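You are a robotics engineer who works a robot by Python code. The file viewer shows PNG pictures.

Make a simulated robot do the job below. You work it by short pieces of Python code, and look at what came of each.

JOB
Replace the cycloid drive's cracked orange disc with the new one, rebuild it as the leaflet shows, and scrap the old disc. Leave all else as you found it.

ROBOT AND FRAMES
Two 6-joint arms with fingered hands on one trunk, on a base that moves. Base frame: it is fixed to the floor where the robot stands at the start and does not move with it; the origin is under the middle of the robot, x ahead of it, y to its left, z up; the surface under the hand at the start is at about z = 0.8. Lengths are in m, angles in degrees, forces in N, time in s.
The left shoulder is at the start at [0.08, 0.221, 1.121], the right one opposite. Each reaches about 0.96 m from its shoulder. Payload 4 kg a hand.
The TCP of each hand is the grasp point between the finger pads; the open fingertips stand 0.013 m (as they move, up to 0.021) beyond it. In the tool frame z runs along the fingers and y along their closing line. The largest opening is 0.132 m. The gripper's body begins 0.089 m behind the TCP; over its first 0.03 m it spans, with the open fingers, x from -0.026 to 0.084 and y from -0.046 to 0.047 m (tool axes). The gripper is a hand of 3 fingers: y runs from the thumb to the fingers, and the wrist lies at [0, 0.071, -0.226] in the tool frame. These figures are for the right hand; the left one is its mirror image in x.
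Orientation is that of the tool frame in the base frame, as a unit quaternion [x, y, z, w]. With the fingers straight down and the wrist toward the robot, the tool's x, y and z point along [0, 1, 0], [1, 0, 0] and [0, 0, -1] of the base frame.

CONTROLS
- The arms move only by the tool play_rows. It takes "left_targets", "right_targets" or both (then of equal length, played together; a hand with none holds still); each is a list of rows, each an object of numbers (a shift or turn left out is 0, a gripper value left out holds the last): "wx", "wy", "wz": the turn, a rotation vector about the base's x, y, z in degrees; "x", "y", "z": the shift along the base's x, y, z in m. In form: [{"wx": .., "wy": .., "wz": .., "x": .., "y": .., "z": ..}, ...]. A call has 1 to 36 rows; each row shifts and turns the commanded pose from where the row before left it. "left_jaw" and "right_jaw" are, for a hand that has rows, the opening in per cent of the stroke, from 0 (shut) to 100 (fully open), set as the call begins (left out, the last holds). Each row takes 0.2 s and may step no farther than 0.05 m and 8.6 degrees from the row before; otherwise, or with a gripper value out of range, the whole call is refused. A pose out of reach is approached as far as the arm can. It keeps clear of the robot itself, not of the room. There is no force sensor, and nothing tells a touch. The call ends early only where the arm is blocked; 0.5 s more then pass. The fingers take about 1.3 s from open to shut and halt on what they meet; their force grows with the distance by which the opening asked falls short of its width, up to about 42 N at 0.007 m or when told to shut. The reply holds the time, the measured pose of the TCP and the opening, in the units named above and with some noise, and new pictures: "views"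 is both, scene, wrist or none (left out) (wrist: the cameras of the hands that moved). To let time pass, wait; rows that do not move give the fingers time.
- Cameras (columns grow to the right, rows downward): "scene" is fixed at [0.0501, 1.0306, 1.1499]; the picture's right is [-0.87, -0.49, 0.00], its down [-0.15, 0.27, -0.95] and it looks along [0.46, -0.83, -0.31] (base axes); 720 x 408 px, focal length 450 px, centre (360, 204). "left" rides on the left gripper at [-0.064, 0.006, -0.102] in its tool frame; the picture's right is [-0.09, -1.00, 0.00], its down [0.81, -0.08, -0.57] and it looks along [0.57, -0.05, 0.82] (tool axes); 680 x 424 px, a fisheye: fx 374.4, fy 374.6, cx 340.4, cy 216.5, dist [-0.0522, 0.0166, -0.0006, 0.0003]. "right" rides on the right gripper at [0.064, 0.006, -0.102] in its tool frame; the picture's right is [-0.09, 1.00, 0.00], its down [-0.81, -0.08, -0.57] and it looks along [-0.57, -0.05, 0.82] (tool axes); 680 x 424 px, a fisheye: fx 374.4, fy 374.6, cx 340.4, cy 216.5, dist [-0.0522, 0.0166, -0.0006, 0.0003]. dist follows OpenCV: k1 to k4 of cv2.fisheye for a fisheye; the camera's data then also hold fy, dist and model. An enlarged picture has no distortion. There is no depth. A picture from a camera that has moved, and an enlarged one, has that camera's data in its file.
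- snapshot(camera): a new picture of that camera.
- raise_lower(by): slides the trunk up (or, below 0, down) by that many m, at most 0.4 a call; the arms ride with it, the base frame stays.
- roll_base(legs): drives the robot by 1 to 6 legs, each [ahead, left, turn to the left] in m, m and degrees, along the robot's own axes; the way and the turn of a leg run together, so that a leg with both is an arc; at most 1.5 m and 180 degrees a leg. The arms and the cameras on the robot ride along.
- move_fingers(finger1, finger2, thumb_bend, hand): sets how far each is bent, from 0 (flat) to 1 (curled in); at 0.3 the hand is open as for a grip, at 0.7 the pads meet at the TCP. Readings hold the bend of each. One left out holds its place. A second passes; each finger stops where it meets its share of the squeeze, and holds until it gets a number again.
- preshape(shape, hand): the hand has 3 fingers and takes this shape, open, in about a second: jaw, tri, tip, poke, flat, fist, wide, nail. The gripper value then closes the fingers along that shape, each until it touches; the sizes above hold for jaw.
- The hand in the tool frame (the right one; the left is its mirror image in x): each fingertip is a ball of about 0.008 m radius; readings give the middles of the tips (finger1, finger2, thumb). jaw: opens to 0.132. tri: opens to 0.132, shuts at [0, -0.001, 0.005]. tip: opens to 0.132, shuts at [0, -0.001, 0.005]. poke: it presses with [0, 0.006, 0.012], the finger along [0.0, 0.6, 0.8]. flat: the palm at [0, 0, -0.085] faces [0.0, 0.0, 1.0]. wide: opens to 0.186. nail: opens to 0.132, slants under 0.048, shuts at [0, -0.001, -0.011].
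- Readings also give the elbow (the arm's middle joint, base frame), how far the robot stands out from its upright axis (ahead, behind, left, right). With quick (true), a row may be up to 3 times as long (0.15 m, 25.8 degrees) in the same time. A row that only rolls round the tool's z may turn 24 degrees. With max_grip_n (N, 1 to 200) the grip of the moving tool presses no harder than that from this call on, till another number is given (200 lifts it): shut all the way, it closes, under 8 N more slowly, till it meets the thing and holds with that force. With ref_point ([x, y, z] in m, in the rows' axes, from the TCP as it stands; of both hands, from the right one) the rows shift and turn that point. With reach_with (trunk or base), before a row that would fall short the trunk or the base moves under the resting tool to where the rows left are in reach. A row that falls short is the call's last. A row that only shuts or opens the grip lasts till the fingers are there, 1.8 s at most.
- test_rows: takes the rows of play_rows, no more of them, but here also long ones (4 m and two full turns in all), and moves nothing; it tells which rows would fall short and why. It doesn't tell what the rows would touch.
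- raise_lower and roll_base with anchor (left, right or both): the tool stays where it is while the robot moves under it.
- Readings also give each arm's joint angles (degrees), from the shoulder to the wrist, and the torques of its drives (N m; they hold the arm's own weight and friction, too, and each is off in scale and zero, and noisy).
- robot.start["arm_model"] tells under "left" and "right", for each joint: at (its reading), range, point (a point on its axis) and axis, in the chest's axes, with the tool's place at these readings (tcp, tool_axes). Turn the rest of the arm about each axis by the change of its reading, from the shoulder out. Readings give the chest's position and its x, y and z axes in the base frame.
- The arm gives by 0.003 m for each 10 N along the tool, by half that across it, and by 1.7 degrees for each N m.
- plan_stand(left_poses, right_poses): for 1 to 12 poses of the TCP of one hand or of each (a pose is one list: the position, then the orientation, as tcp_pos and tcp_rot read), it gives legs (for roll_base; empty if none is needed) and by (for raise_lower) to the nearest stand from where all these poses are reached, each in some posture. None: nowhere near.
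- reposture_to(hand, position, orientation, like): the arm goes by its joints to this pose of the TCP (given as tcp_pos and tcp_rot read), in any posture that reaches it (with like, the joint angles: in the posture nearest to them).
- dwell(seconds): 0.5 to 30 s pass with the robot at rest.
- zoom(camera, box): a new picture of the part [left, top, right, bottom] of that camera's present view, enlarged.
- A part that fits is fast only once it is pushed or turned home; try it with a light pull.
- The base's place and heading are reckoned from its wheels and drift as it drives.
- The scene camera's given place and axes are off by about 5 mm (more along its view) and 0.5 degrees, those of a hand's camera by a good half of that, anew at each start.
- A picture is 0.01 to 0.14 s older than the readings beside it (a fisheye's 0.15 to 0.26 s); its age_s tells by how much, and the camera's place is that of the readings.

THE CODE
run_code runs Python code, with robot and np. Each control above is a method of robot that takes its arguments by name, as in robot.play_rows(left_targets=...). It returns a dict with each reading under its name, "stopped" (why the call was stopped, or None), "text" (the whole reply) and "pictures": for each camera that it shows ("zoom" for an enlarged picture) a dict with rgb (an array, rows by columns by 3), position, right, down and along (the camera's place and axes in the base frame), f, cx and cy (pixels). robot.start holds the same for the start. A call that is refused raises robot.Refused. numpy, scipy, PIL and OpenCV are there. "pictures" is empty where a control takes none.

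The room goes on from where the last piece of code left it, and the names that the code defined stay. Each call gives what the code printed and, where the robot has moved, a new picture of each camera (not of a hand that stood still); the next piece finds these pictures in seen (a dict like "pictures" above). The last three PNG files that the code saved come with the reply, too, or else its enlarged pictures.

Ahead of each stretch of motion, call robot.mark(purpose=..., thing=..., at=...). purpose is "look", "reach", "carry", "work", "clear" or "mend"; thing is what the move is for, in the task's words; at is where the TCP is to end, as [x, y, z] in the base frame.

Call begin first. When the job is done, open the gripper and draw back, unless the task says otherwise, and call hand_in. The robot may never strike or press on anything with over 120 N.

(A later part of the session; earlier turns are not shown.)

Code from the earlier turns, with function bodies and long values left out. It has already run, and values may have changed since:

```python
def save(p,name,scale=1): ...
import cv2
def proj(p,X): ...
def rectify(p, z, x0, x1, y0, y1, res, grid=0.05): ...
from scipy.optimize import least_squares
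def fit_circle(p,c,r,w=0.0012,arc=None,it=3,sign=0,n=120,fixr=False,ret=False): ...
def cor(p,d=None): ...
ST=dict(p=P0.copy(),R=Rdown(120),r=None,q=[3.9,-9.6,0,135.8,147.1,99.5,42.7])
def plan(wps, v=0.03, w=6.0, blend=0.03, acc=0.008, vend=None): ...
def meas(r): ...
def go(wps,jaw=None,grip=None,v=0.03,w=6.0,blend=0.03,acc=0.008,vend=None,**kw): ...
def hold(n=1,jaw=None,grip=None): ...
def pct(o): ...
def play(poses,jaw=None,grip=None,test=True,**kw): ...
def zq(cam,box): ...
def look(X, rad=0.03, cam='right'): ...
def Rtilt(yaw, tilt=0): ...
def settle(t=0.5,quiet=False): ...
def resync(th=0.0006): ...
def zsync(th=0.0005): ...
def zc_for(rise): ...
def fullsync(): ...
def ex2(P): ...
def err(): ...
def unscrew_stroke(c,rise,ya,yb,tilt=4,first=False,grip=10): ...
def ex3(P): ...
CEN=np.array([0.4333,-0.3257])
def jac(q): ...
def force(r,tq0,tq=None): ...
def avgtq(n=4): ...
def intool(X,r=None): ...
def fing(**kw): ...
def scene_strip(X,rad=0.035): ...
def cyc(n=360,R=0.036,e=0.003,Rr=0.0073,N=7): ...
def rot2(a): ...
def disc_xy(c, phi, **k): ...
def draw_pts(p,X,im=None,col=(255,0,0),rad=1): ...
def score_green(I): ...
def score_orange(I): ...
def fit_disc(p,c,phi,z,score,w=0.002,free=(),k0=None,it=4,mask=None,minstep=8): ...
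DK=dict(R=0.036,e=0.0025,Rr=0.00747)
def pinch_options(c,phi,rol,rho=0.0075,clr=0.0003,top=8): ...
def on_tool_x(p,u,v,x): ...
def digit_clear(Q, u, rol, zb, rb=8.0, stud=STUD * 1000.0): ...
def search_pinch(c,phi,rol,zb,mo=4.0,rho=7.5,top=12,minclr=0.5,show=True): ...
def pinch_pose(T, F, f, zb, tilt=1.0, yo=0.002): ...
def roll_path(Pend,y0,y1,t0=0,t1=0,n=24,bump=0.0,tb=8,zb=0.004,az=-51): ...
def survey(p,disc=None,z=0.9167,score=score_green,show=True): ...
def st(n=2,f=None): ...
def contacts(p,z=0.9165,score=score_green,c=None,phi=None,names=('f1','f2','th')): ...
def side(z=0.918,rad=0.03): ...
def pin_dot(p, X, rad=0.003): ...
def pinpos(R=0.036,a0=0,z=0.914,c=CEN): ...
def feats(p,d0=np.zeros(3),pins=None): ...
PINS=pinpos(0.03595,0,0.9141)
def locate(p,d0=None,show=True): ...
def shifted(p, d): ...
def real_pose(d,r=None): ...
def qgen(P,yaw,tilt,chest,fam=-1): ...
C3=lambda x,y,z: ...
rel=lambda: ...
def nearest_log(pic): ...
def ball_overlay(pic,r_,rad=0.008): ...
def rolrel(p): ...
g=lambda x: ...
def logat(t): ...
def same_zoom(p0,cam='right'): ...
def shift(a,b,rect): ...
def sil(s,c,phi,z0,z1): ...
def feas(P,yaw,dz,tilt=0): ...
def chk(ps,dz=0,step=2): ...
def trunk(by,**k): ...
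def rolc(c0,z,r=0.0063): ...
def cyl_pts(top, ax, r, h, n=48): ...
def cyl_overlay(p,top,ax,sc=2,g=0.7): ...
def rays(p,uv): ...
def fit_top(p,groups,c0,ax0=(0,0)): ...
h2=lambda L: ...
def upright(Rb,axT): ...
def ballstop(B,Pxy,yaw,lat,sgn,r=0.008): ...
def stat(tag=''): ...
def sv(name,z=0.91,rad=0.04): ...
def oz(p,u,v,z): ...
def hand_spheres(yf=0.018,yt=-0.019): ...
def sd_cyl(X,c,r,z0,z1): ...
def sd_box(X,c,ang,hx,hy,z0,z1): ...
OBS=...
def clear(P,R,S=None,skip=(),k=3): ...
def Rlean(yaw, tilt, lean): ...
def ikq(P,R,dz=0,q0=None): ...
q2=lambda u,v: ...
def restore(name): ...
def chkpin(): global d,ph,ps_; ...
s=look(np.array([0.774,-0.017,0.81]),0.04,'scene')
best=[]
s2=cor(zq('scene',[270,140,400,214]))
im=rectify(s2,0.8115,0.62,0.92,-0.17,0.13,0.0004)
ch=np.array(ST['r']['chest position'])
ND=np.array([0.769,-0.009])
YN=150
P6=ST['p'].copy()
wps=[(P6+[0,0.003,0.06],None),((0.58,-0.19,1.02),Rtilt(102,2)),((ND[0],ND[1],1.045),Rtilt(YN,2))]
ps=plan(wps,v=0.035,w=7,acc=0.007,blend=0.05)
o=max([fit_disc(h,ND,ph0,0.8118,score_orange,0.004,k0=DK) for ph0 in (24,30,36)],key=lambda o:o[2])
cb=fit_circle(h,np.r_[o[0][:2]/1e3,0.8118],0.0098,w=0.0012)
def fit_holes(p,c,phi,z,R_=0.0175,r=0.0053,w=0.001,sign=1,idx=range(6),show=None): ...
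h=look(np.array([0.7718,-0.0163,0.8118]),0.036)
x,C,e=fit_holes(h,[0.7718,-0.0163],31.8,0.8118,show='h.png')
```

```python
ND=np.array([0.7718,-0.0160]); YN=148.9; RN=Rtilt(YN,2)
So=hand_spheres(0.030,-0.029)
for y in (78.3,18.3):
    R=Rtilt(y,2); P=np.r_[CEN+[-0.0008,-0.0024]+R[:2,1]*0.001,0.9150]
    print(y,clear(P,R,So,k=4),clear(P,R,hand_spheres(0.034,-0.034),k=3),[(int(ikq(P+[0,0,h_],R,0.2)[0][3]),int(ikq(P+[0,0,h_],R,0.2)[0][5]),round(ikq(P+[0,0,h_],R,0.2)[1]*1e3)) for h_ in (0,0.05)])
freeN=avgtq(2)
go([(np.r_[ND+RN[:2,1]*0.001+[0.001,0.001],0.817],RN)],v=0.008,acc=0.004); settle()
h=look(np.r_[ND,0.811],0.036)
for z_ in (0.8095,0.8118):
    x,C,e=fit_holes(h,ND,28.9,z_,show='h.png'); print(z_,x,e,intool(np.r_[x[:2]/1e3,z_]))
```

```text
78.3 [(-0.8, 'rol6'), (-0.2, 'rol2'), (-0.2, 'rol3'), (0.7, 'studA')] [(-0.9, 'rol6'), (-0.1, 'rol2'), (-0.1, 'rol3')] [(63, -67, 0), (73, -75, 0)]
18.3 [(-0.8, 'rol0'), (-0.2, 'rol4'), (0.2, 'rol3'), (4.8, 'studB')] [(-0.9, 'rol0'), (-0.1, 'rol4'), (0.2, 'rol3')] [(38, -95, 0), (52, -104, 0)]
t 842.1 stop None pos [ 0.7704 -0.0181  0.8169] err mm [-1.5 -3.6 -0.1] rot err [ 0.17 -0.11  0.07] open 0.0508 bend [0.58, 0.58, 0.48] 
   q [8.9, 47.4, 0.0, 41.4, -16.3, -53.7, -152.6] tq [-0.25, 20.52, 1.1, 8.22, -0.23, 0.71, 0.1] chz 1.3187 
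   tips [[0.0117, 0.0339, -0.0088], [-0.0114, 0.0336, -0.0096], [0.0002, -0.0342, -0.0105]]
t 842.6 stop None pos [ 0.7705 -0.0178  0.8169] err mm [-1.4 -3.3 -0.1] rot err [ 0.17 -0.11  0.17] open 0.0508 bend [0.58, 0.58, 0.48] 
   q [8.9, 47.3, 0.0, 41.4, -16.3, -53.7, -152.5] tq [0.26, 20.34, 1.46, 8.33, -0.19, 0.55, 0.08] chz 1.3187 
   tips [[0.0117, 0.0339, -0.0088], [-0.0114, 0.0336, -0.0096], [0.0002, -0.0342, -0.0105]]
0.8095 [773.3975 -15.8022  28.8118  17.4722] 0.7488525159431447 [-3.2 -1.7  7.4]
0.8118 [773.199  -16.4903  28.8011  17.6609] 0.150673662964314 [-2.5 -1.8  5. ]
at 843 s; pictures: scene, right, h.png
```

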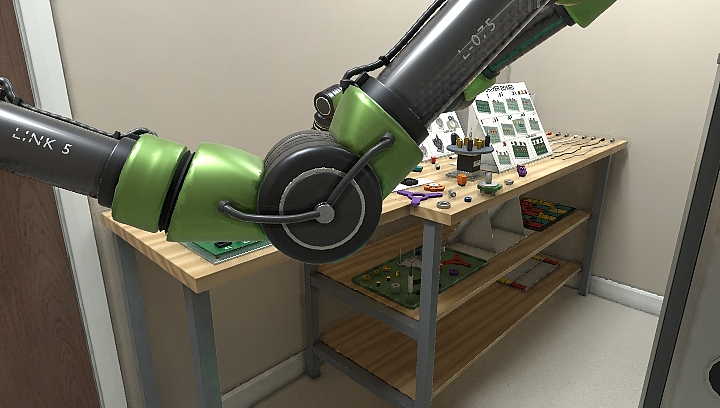

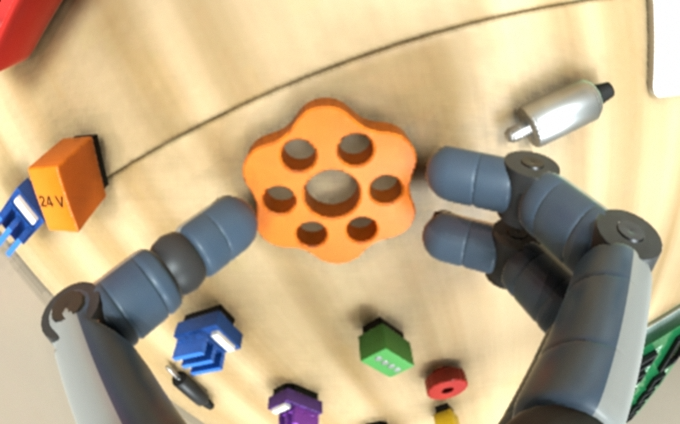

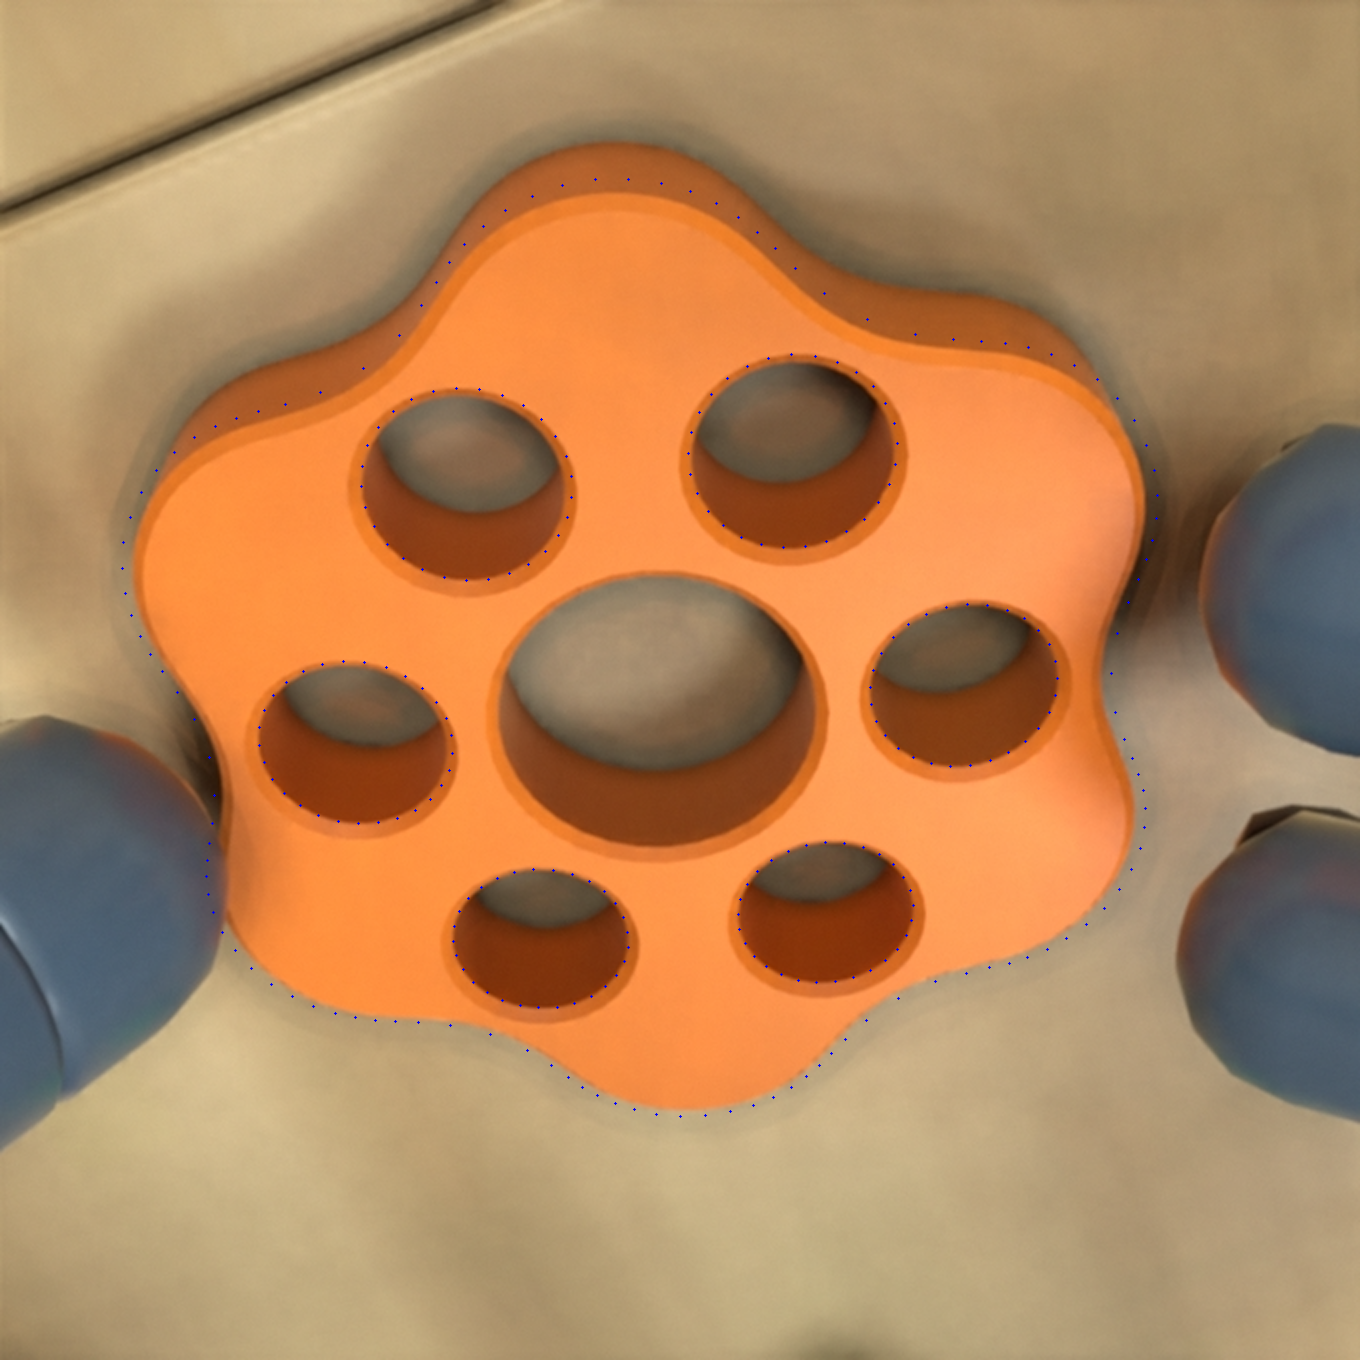

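```python
Pn=ST['p']-RN[:,0]*0.0027-RN[:,1]*0.0007
go([(np.r_[Pn[:2],0.8125],None),(np.r_[Pn[:2],0.8040],None)],v=0.003,acc=0.002)
tq=avgtq(2); print(meas(ST['r'])[0],force(ST['r'],freeN,tq)[0],(np.array(ST['r']['right_fingertips'])*1e3).round(1).tolist())
h=look(np.r_[ND,0.811],0.04)
x,C,e=fit_holes(h,x[:2]/1e3,28.9,0.8112,show='h.png'); print(x,e,intool(np.r_[x[:2]/1e3,0.8112]))
```

```text
t 844.0 stop None pos [ 0.7737 -0.0148  0.8042] err mm [-0.2 -2.3  0.2] rot err [ 0.17 -0.11  0.17] open 0.0508 bend [0.58, 0.58, 0.48] 
   q [8.7, 49.0, 0.0, 36.1, -17.2, -50.3, -150.9] tq [0.34, 19.71, 1.4, 7.19, -0.25, 0.61, 0.07] chz 1.3188 
   tips [[0.0117, 0.0339, -0.0088], [-0.0114, 0.0336, -0.0096], [0.0002, -0.0342, -0.0105]]
[ 0.773  -0.0148  0.8029] [0.1 0.3 1. ] [[10.8, 33.5, -7.8], [-11.4, 33.6, -9.6], [0.3, -35.1, -9.7]]
[772.9404 -17.3696  29.5064  17.6168] 0.2199926196181052 [ 2.2 -1.  -8.3]
at 845 s; pictures: scene, right, h.png
```

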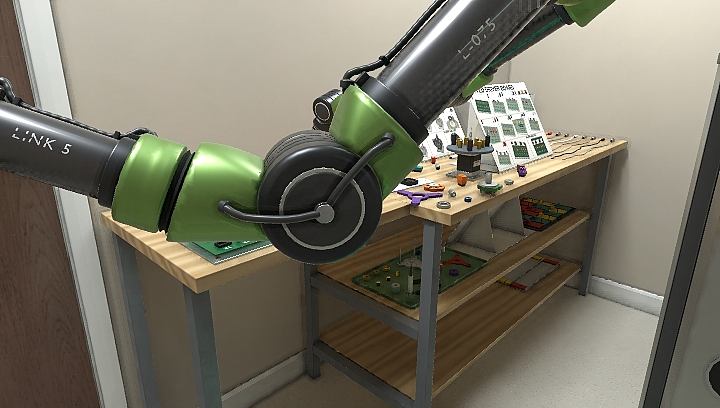

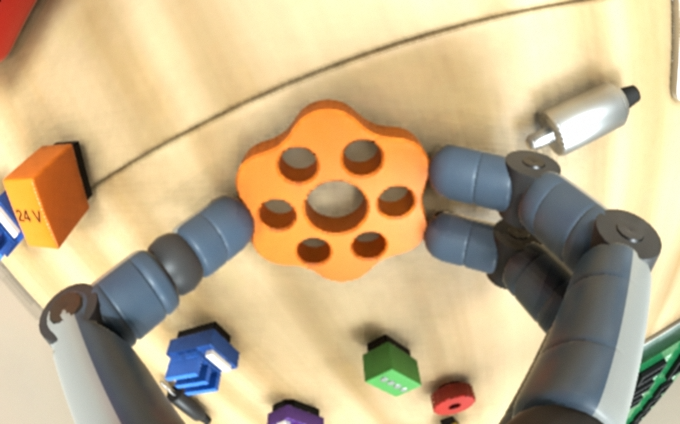

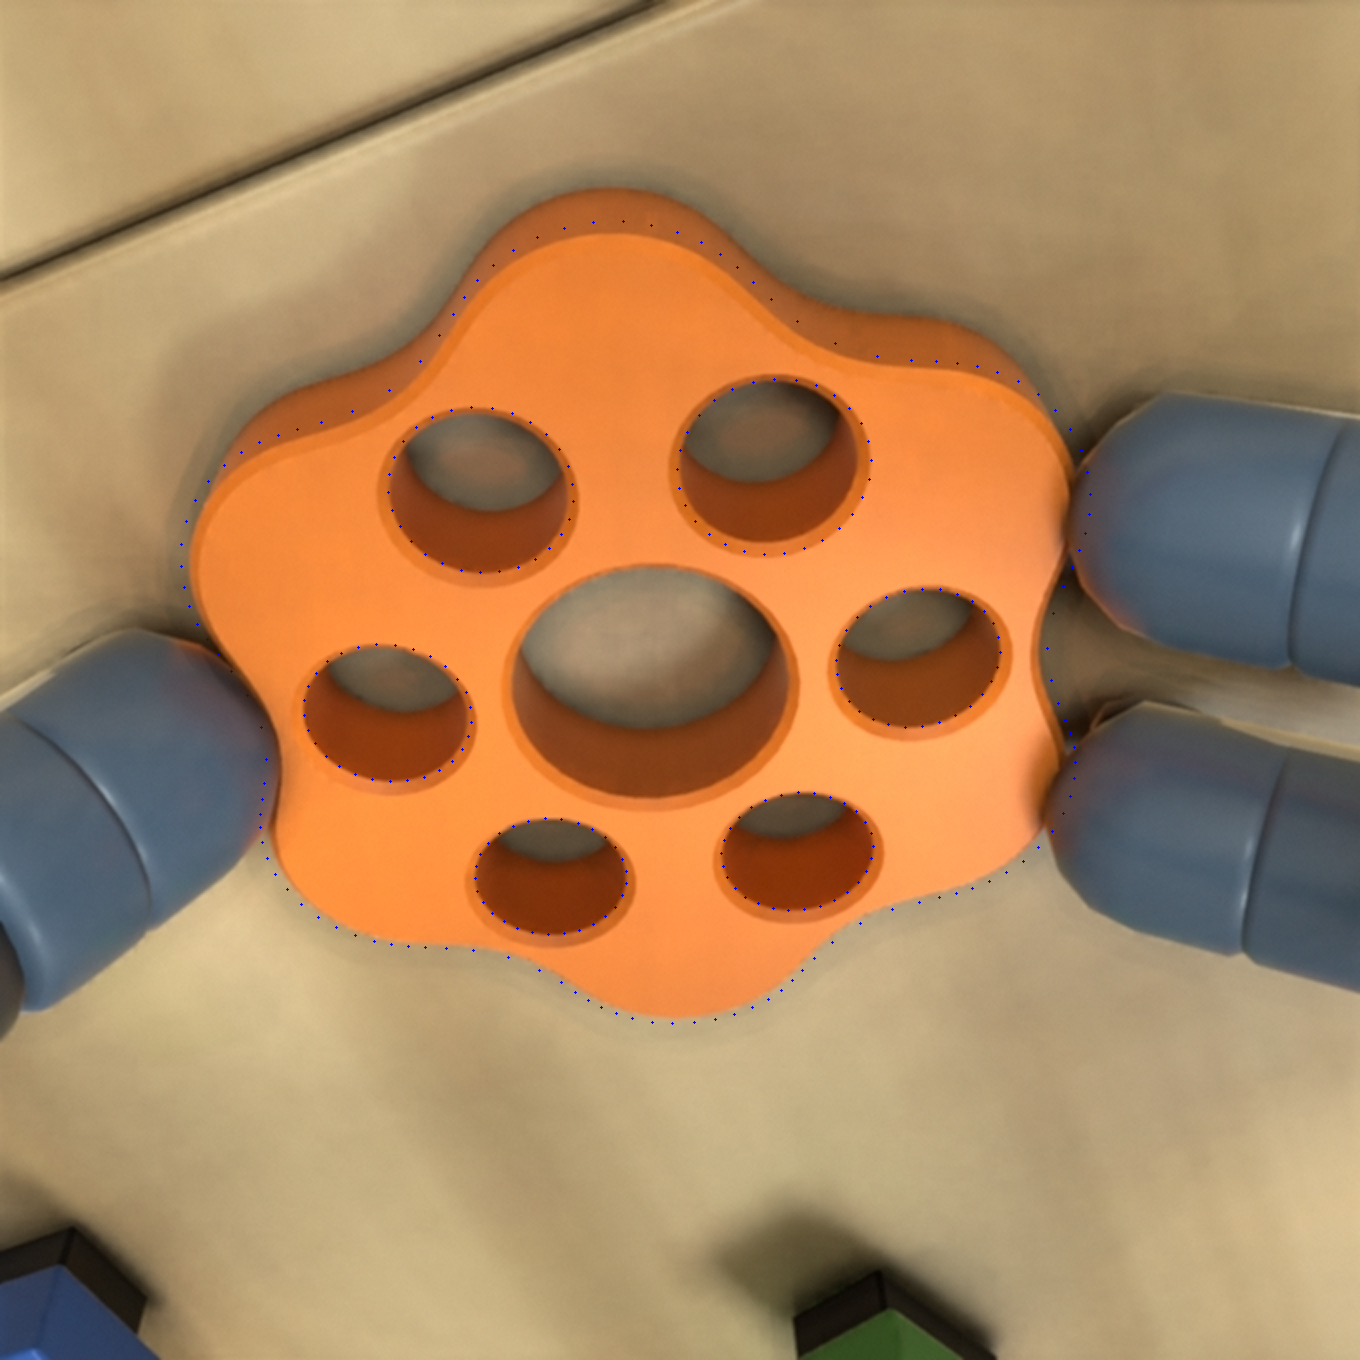

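```python
robot.mark(purpose='carry',thing='new orange disc, into the roller ring',at=[float(x) for x in C3(-0.5,-2,916)])
hold(1,jaw=0,grip=9); settle()
trunk(0.010); settle(1.0)
P,R=meas(ST['r']); c=P+R@np.array([0.001,-0.001,-0.0055])
h=look(c,0.04)
x,C,e=fit_holes(h,c[:2],29,c[2],w=0.0015,show='h.png'); print(x,e,intool(np.r_[x[:2]/1e3,c[2]]))
```

```text
t 845.8 stop None pos [ 0.7731 -0.0148  0.8033] err mm [-0.8 -2.3 -0.7] rot err [ 0.07 -0.17  0.08] open 0.0503 bend [0.58, 0.58, 0.48] 
   q [8.7, 49.0, 0.0, 36.1, -17.2, -50.3, -151.0] tq [0.2, 19.98, 1.9, 7.13, -0.23, 0.56, 0.05] chz 1.3188 
   tips [[0.0121, 0.0338, -0.0083], [-0.0115, 0.0318, -0.0092], [0.0003, -0.0333, -0.0103]]
t 846.3 stop None pos [ 0.7731 -0.0148  0.8031] err mm [-0.8 -2.3 -0.9] rot err [ 0.07 -0.17  0.08] open 0.0503 bend [0.58, 0.58, 0.48] 
   q [8.7, 49.0, 0.0, 36.1, -17.2, -50.2, -150.9] tq [-0.14, 19.66, 1.42, 7.45, -0.16, 0.59, 0.11] chz 1.3187 
   tips [[0.0121, 0.0338, -0.0083], [-0.0115, 0.0318, -0.0092], [0.0003, -0.0333, -0.0103]]
t 847.3 stop None pos [ 0.774  -0.015   0.8119] err mm [ 0.1 -2.5 -2.1] rot err [ 0.07 -0.17  0.08] open 0.0362 bend [0.64, 0.63, 0.48] 
   q [8.7, 48.7, 0.0, 36.5, -17.2, -50.5, -151.0] tq [0.1, 20.76, 1.53, 8.39, -0.14, 0.56, 0.07] chz 1.3263 
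   tips [[0.0124, 0.0264, -0.0098], [-0.0125, 0.0259, -0.0104], [0.0002, -0.0268, -0.0117]]
t 848.3 stop None pos [ 0.7739 -0.015   0.8122] err mm [-0.  -2.5 -1.8] rot err [ 0.07 -0.17  0.08] open 0.0062 bend [0.73, 0.73, 0.56] 
   q [8.7, 48.7, 0.0, 36.6, -17.2, -50.5, -151.0] tq [0.13, 20.98, 1.17, 8.3, -0.17, 0.64, 0.07] chz 1.3263 
   tips [[0.0119, 0.0106, -0.0106], [-0.0119, 0.0117, -0.0108], [-0.0004, -0.0118, -0.0124]]
[773.8568 -16.1209  28.6417  17.2302] 0.6494545863175745 [ 1.  -0.4 -5.5]
at 848 s; pictures: scene, right, left, h.png
```

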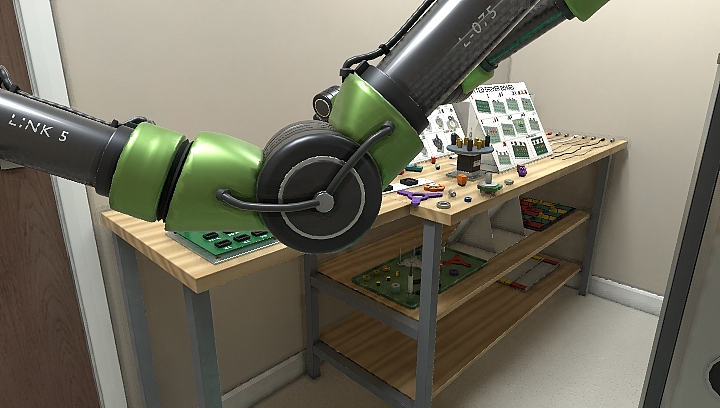

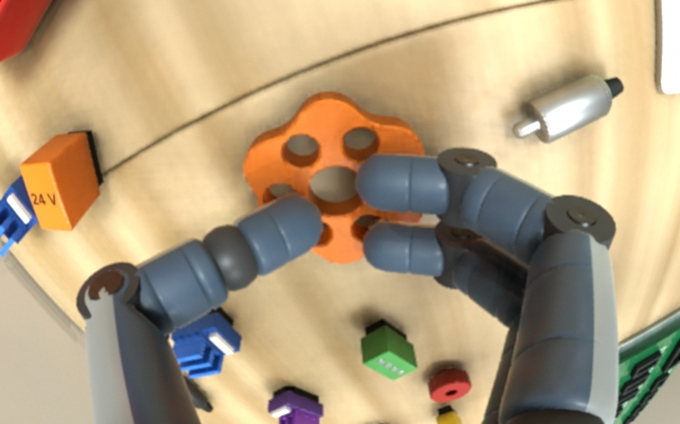

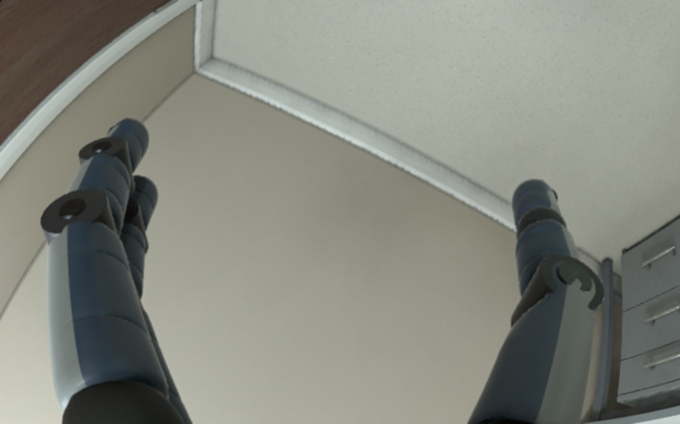

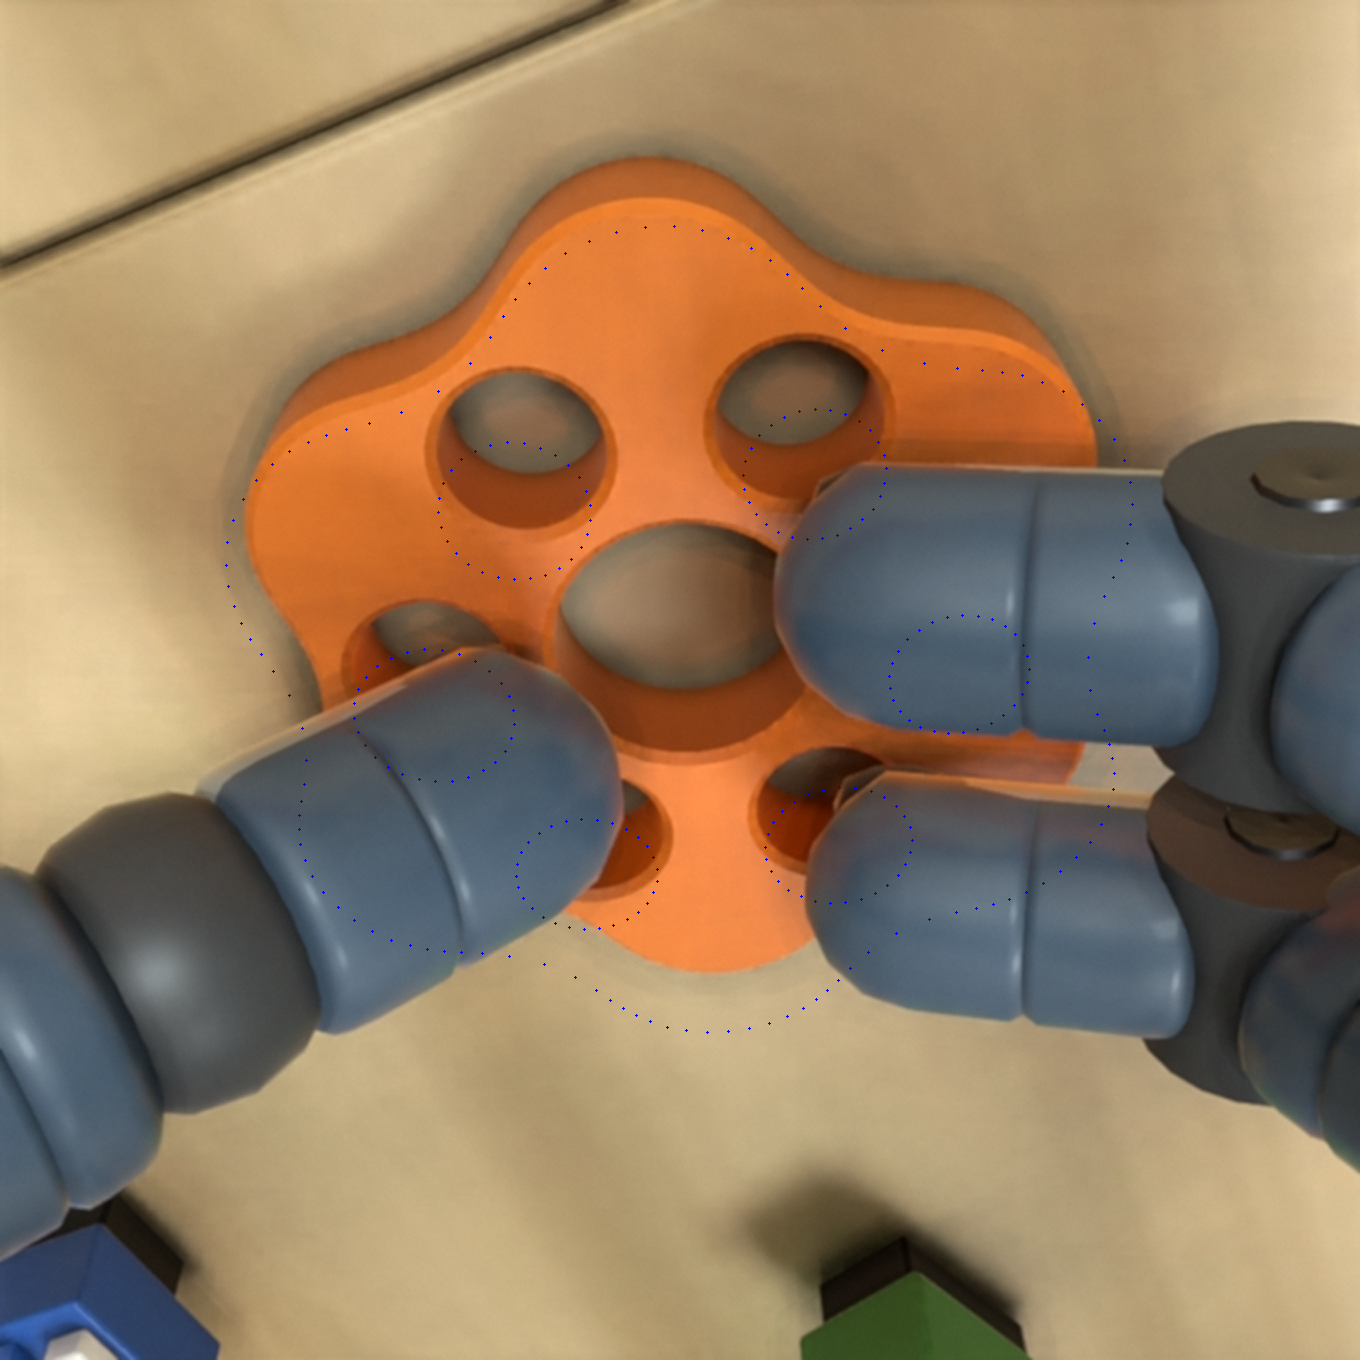

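```python
robot.mark(purpose='mend',thing='new orange disc (pads slid off its edge)',at=[0.773,-0.015,0.8055])
hold(2,jaw=pct(0.051),grip=9); settle()
h=look(np.r_[ND,0.812],0.04)
x,C,e=fit_holes(h,[0.7735,-0.0165],29,0.8116,w=0.0015,show='h.png'); print(x,e,intool(np.r_[x[:2]/1e3,0.8116]))
```

```text
t 849.4 stop None pos [ 0.7739 -0.015   0.8122] err mm [-0.  -2.5 -1.8] rot err [ 0.07 -0.17  0.08] open 0.051 bend [0.58, 0.58, 0.48] 
   q [8.7, 48.7, 0.0, 36.6, -17.2, -50.5, -151.0] tq [0.04, 20.55, 1.77, 7.95, -0.17, 0.59, 0.06] chz 1.3263 
   tips [[0.0112, 0.0322, -0.0089], [-0.012, 0.0336, -0.0087], [-0.0002, -0.0341, -0.0094]]
t 849.9 stop None pos [ 0.7739 -0.015   0.8122] err mm [-0.  -2.5 -1.8] rot err [ 0.07 -0.17  0.08] open 0.051 bend [0.58, 0.58, 0.48] 
   q [8.7, 48.7, 0.0, 36.6, -17.2, -50.5, -151.0] tq [0.33, 20.81, 1.61, 8.24, -0.13, 0.59, 0.08] chz 1.3263 
   tips [[0.0112, 0.0322, -0.0089], [-0.012, 0.0336, -0.0087], [-0.0002, -0.0341, -0.0094]]
[773.82   -16.4688  29.8566  17.7661] 0.15121870724590566 [ 1.3 -0.7  0.6]
at 850 s; pictures: scene, right, h.png
```

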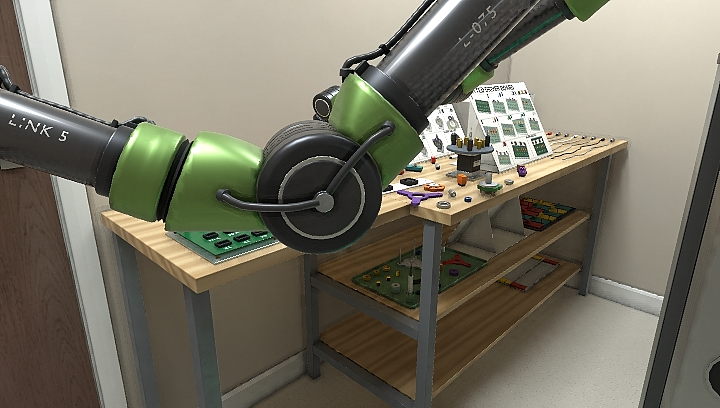

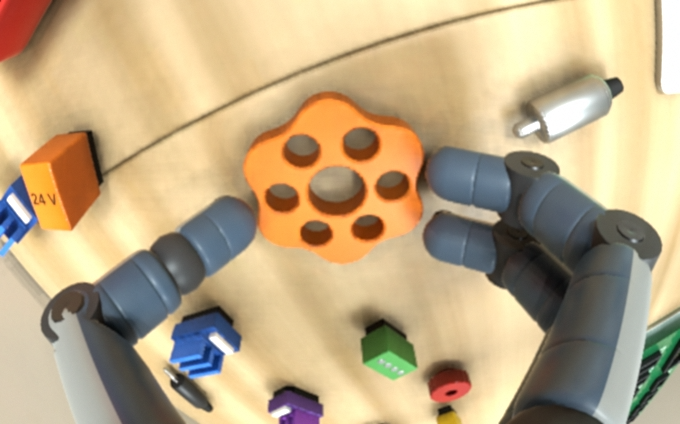

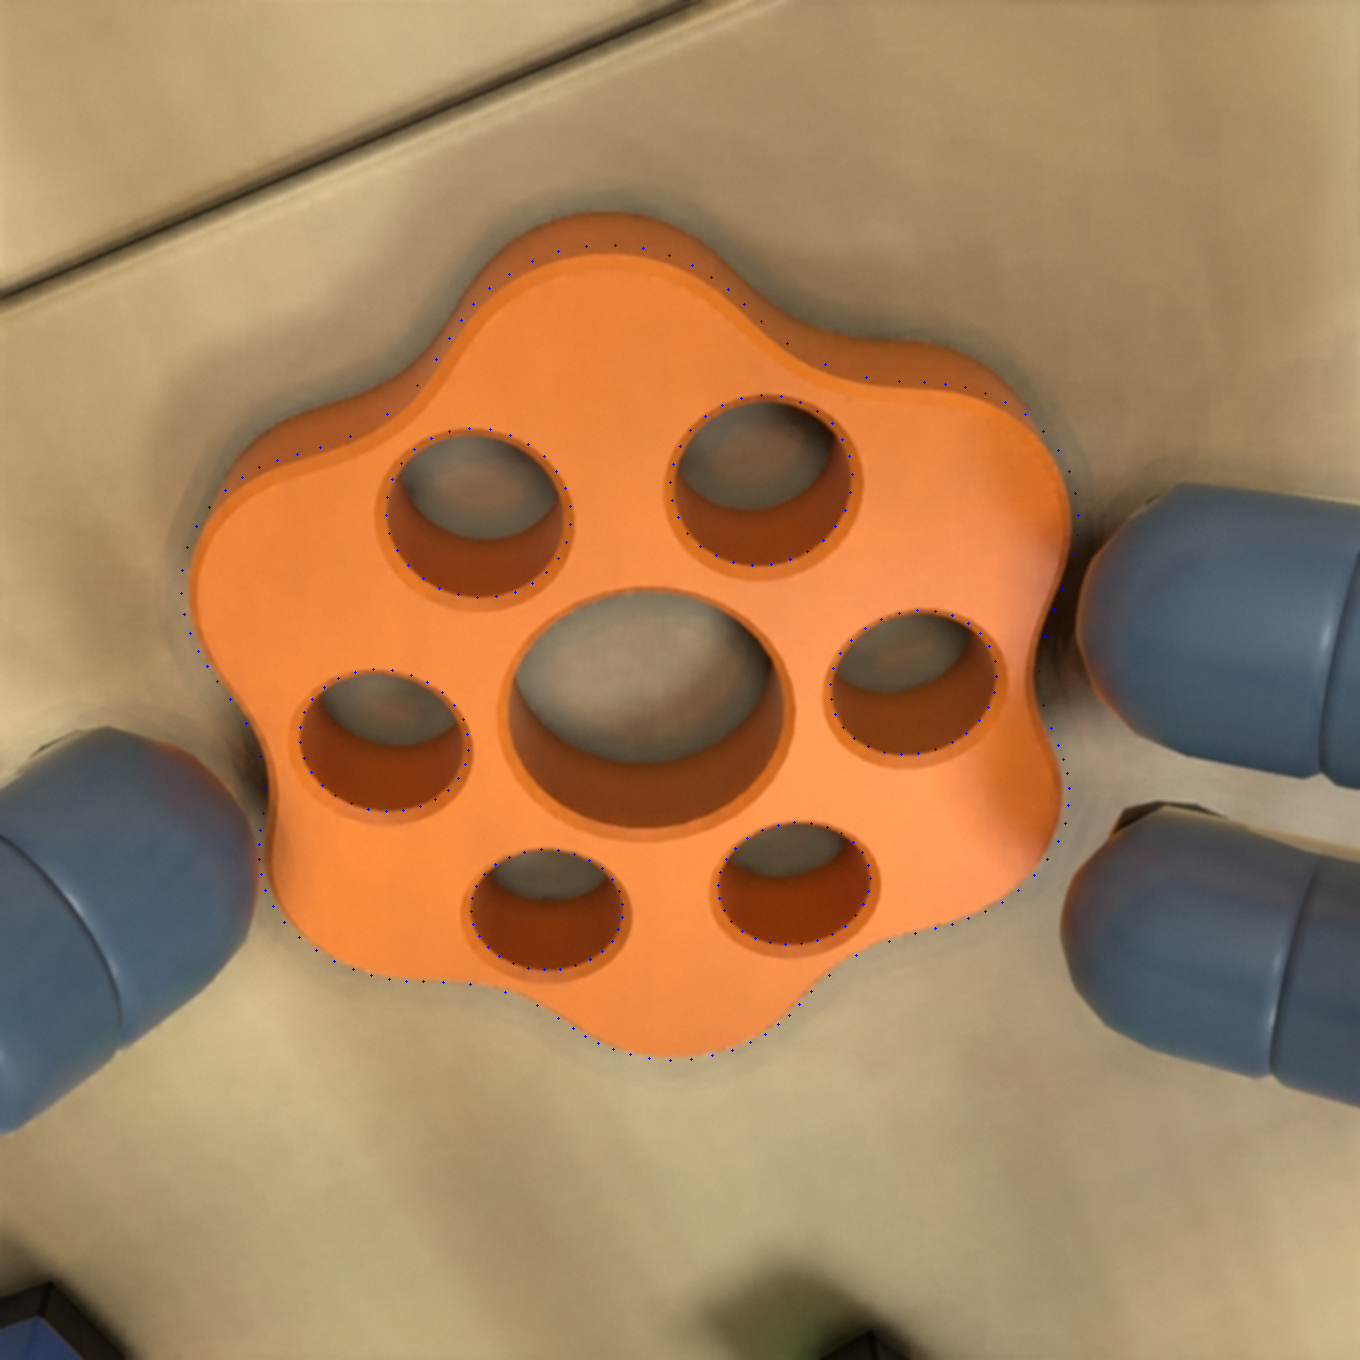

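```python
import inspect
p=cor(robot.snapshot(camera='right')['pictures']['right']); save(p,'a.png',1.5)
ps=robot.snapshot(camera='scene')['pictures']['scene']; save(ps,'b.png',1.5)
print(ST['p'],meas(ST['r'])[0],ST['r']['right_opening'])
```

```text
[ 0.7739 -0.0125  0.814 ] [ 0.7739 -0.015   0.8122] 0.051
at 850 s; pictures: a.png, b.png
```

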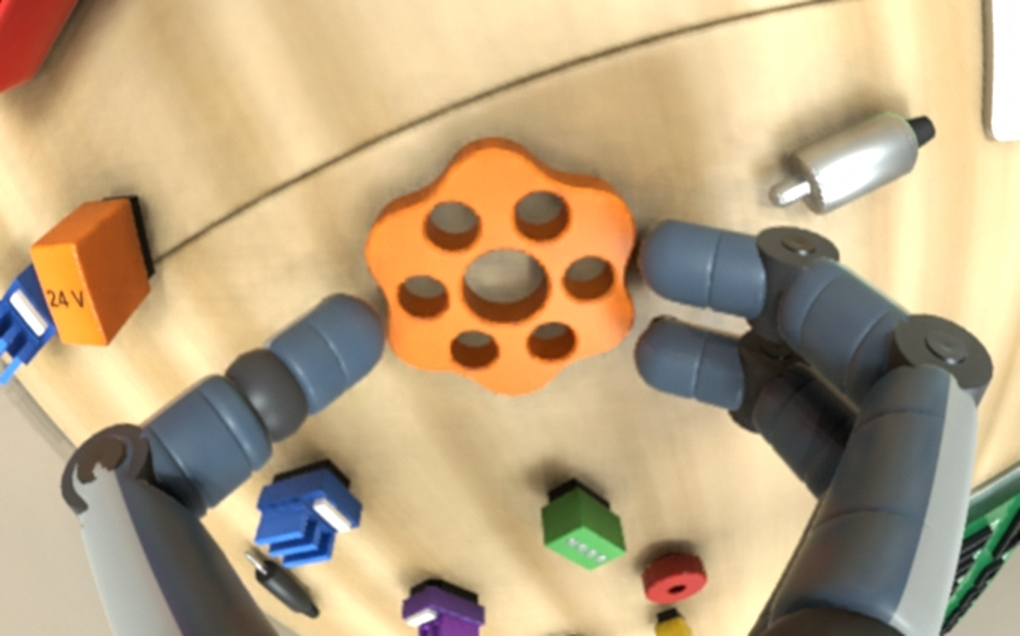

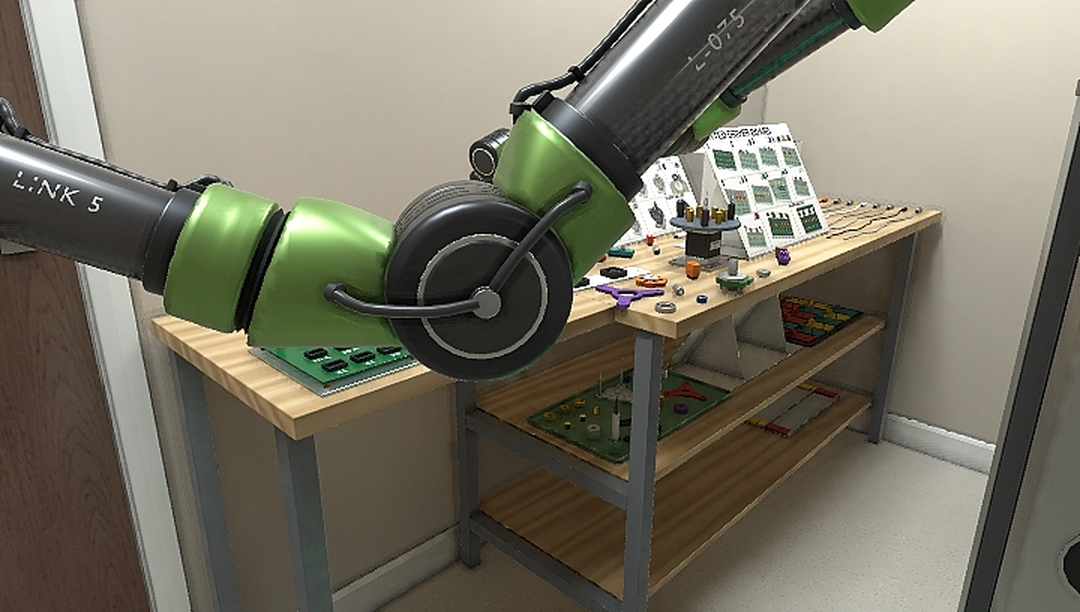

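```python
print(ST['r']['left_tcp_pos'])
robot.mark(purpose='mend',thing='new orange disc',at=[0.7739,-0.015,0.8057])
r=trunk(-0.0065)
r=hold(1,jaw=0,grip=9)
r=settle()
p=cor(robot.snapshot(camera='right')['pictures']['right']); save(p,'a.png',1.5)
```

```text
[0.5366, 1.0228, 0.9248]
t 850.8 stop None pos [ 0.7715 -0.0149  0.8062] err mm [-2.4 -2.4 -1.3] rot err [ 0.07 -0.17  0.08] open 0.051 bend [0.58, 0.58, 0.48] 
   q [8.7, 48.6, 0.0, 37.0, -17.1, -50.7, -151.1] tq [-0.3, 20.46, 1.74, 7.99, -0.23, 0.66, 0.1] chz 1.3207 
   tips [[0.0112, 0.0322, -0.0089], [-0.012, 0.0336, -0.0087], [-0.0002, -0.0341, -0.0094]]
t 852.0 stop None pos [ 0.7716 -0.0148  0.8062] err mm [-2.3 -2.3 -1.3] rot err [ 0.07 -0.17  0.08] open 0.0433 bend [0.61, 0.61, 0.48] 
   q [8.7, 48.5, 0.0, 37.0, -17.2, -50.6, -151.1] tq [0.4, 19.74, 1.36, 7.82, -0.12, 0.5, 0.01] chz 1.3207 
   tips [[0.0117, 0.0292, -0.0115], [-0.0112, 0.0305, -0.011], [-0.0002, -0.0303, -0.0135]]
t 852.5 stop None pos [ 0.7716 -0.0148  0.8063] err mm [-2.3 -2.3 -1.2] rot err [ 0.07 -0.17  0.08] open 0.0432 bend [0.61, 0.61, 0.48] 
   q [8.7, 48.5, 0.0, 37.0, -17.2, -50.6, -151.1] tq [0.03, 19.78, 1.16, 7.66, -0.22, 0.59, 0.1] chz 1.3207 
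   tips [[0.0128, 0.0287, -0.01], [-0.0123, 0.029, -0.0104], [-0.0002, -0.0303, -0.0135]]
at 853 s; pictures: scene, right, left, a.png
```

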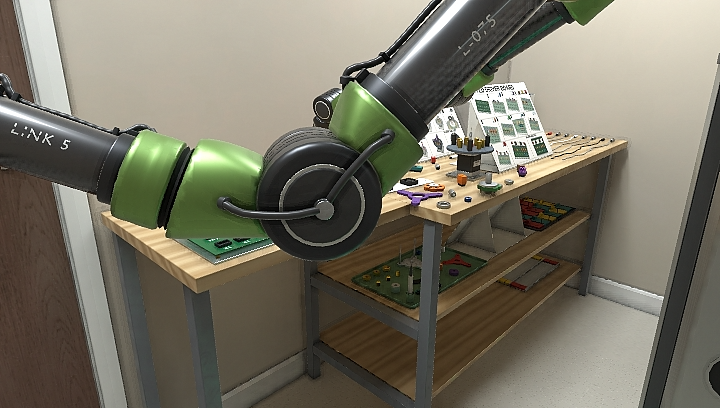

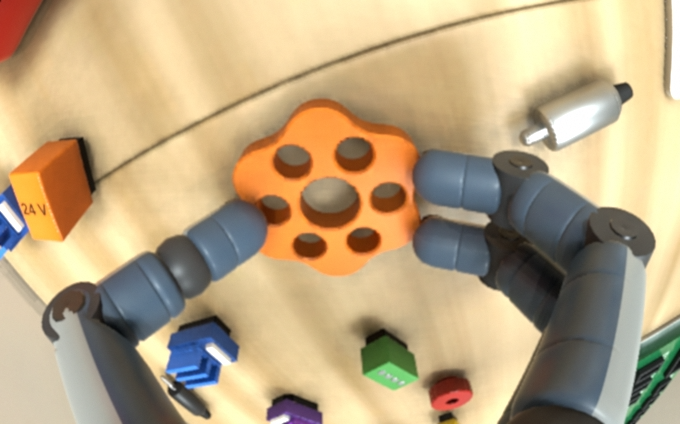

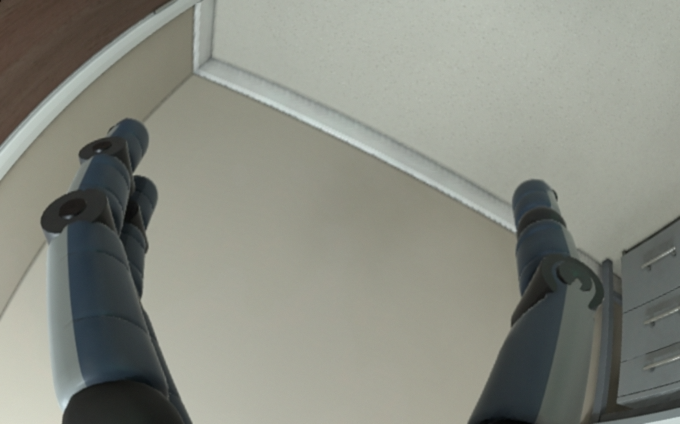

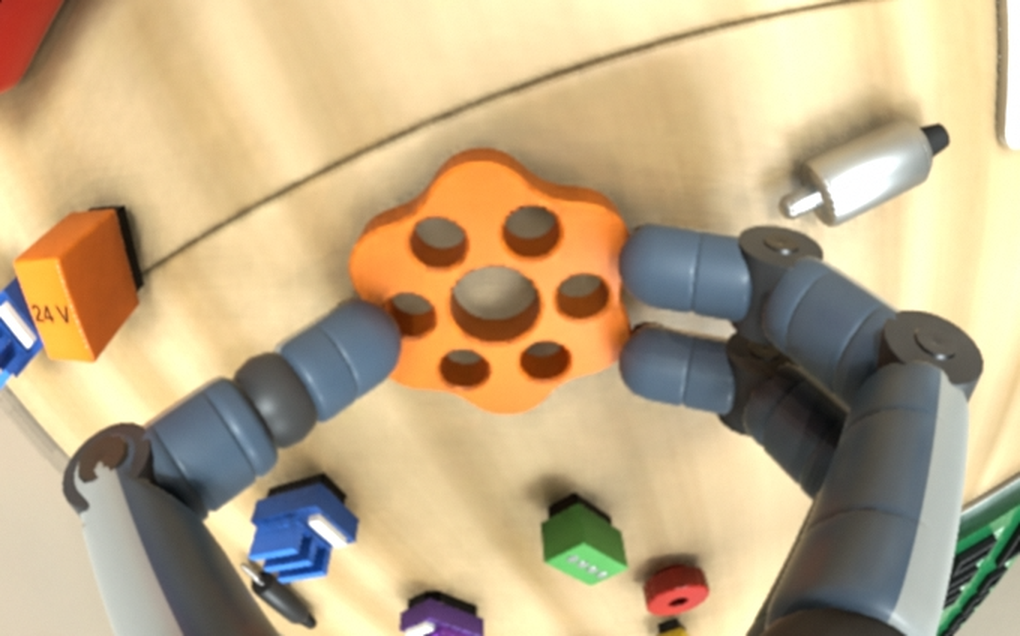

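```python
def discpose(c,phi,z,show=None,idx=range(6)):
    p=look(np.r_[c[:2],z],0.04)
    x,C,e=fit_holes(p,c,phi,z,show=show,idx=idx)
    return x,e,p
x,e,p=discpose(np.array([0.7738,-0.0165]),29.5,0.8118,idx=[0,1,2,3,4]); print(x,e,intool(np.r_[x[:2]/1e3,0.8118]))
robot.mark(purpose='carry',thing='new orange disc',at=[0.7716,-0.0148,0.82])
r=trunk(0.004)
r=trunk(0.010)
P,R=meas(ST['r'])
x,e,p=discpose(x[:2]/1e3,x[2],P[2]+0.0055,show='a.png',idx=[0,1,2,3,4]); print(x,e,intool(np.r_[x[:2]/1e3,P[2]+0.0055]))
```

```text
[774.8571 -17.0518  29.9729  17.6913] 0.13827277082183778 [ 0.2 -3.8 -5.6]
t 853.3 stop None pos [ 0.7732 -0.0156  0.8095] err mm [-0.7 -3.1 -2. ] rot err [ 0.07 -0.17  0.08] open 0.0427 bend [0.61, 0.61, 0.48] 
   q [8.7, 48.9, 0.0, 36.1, -17.3, -50.2, -150.9] tq [-0.33, 21.59, 1.57, 8.47, -0.16, 0.55, 0.12] chz 1.3257 
   tips [[0.0128, 0.0287, -0.01], [-0.0123, 0.029, -0.0104], [-0.0001, -0.031, -0.0118]]
t 854.3 stop None pos [ 0.7733 -0.0149  0.8194] err mm [-0.6 -2.4 -2.1] rot err [ 0.11 -0.01  0.08] open 0.0427 bend [0.61, 0.61, 0.48] 
   q [8.7, 48.7, 0.0, 36.5, -17.2, -50.5, -151.0] tq [0.05, 20.71, 1.73, 8.43, -0.14, 0.57, 0.04] chz 1.3333 
   tips [[0.0128, 0.0287, -0.01], [-0.0123, 0.029, -0.0104], [-0.0001, -0.031, -0.0118]]
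[774.8557 -18.0449  29.7701  17.6024] 0.12799556957136438 [ 1.9 -2.8 -5.6]
at 854 s; pictures: scene, right, left, a.png
```

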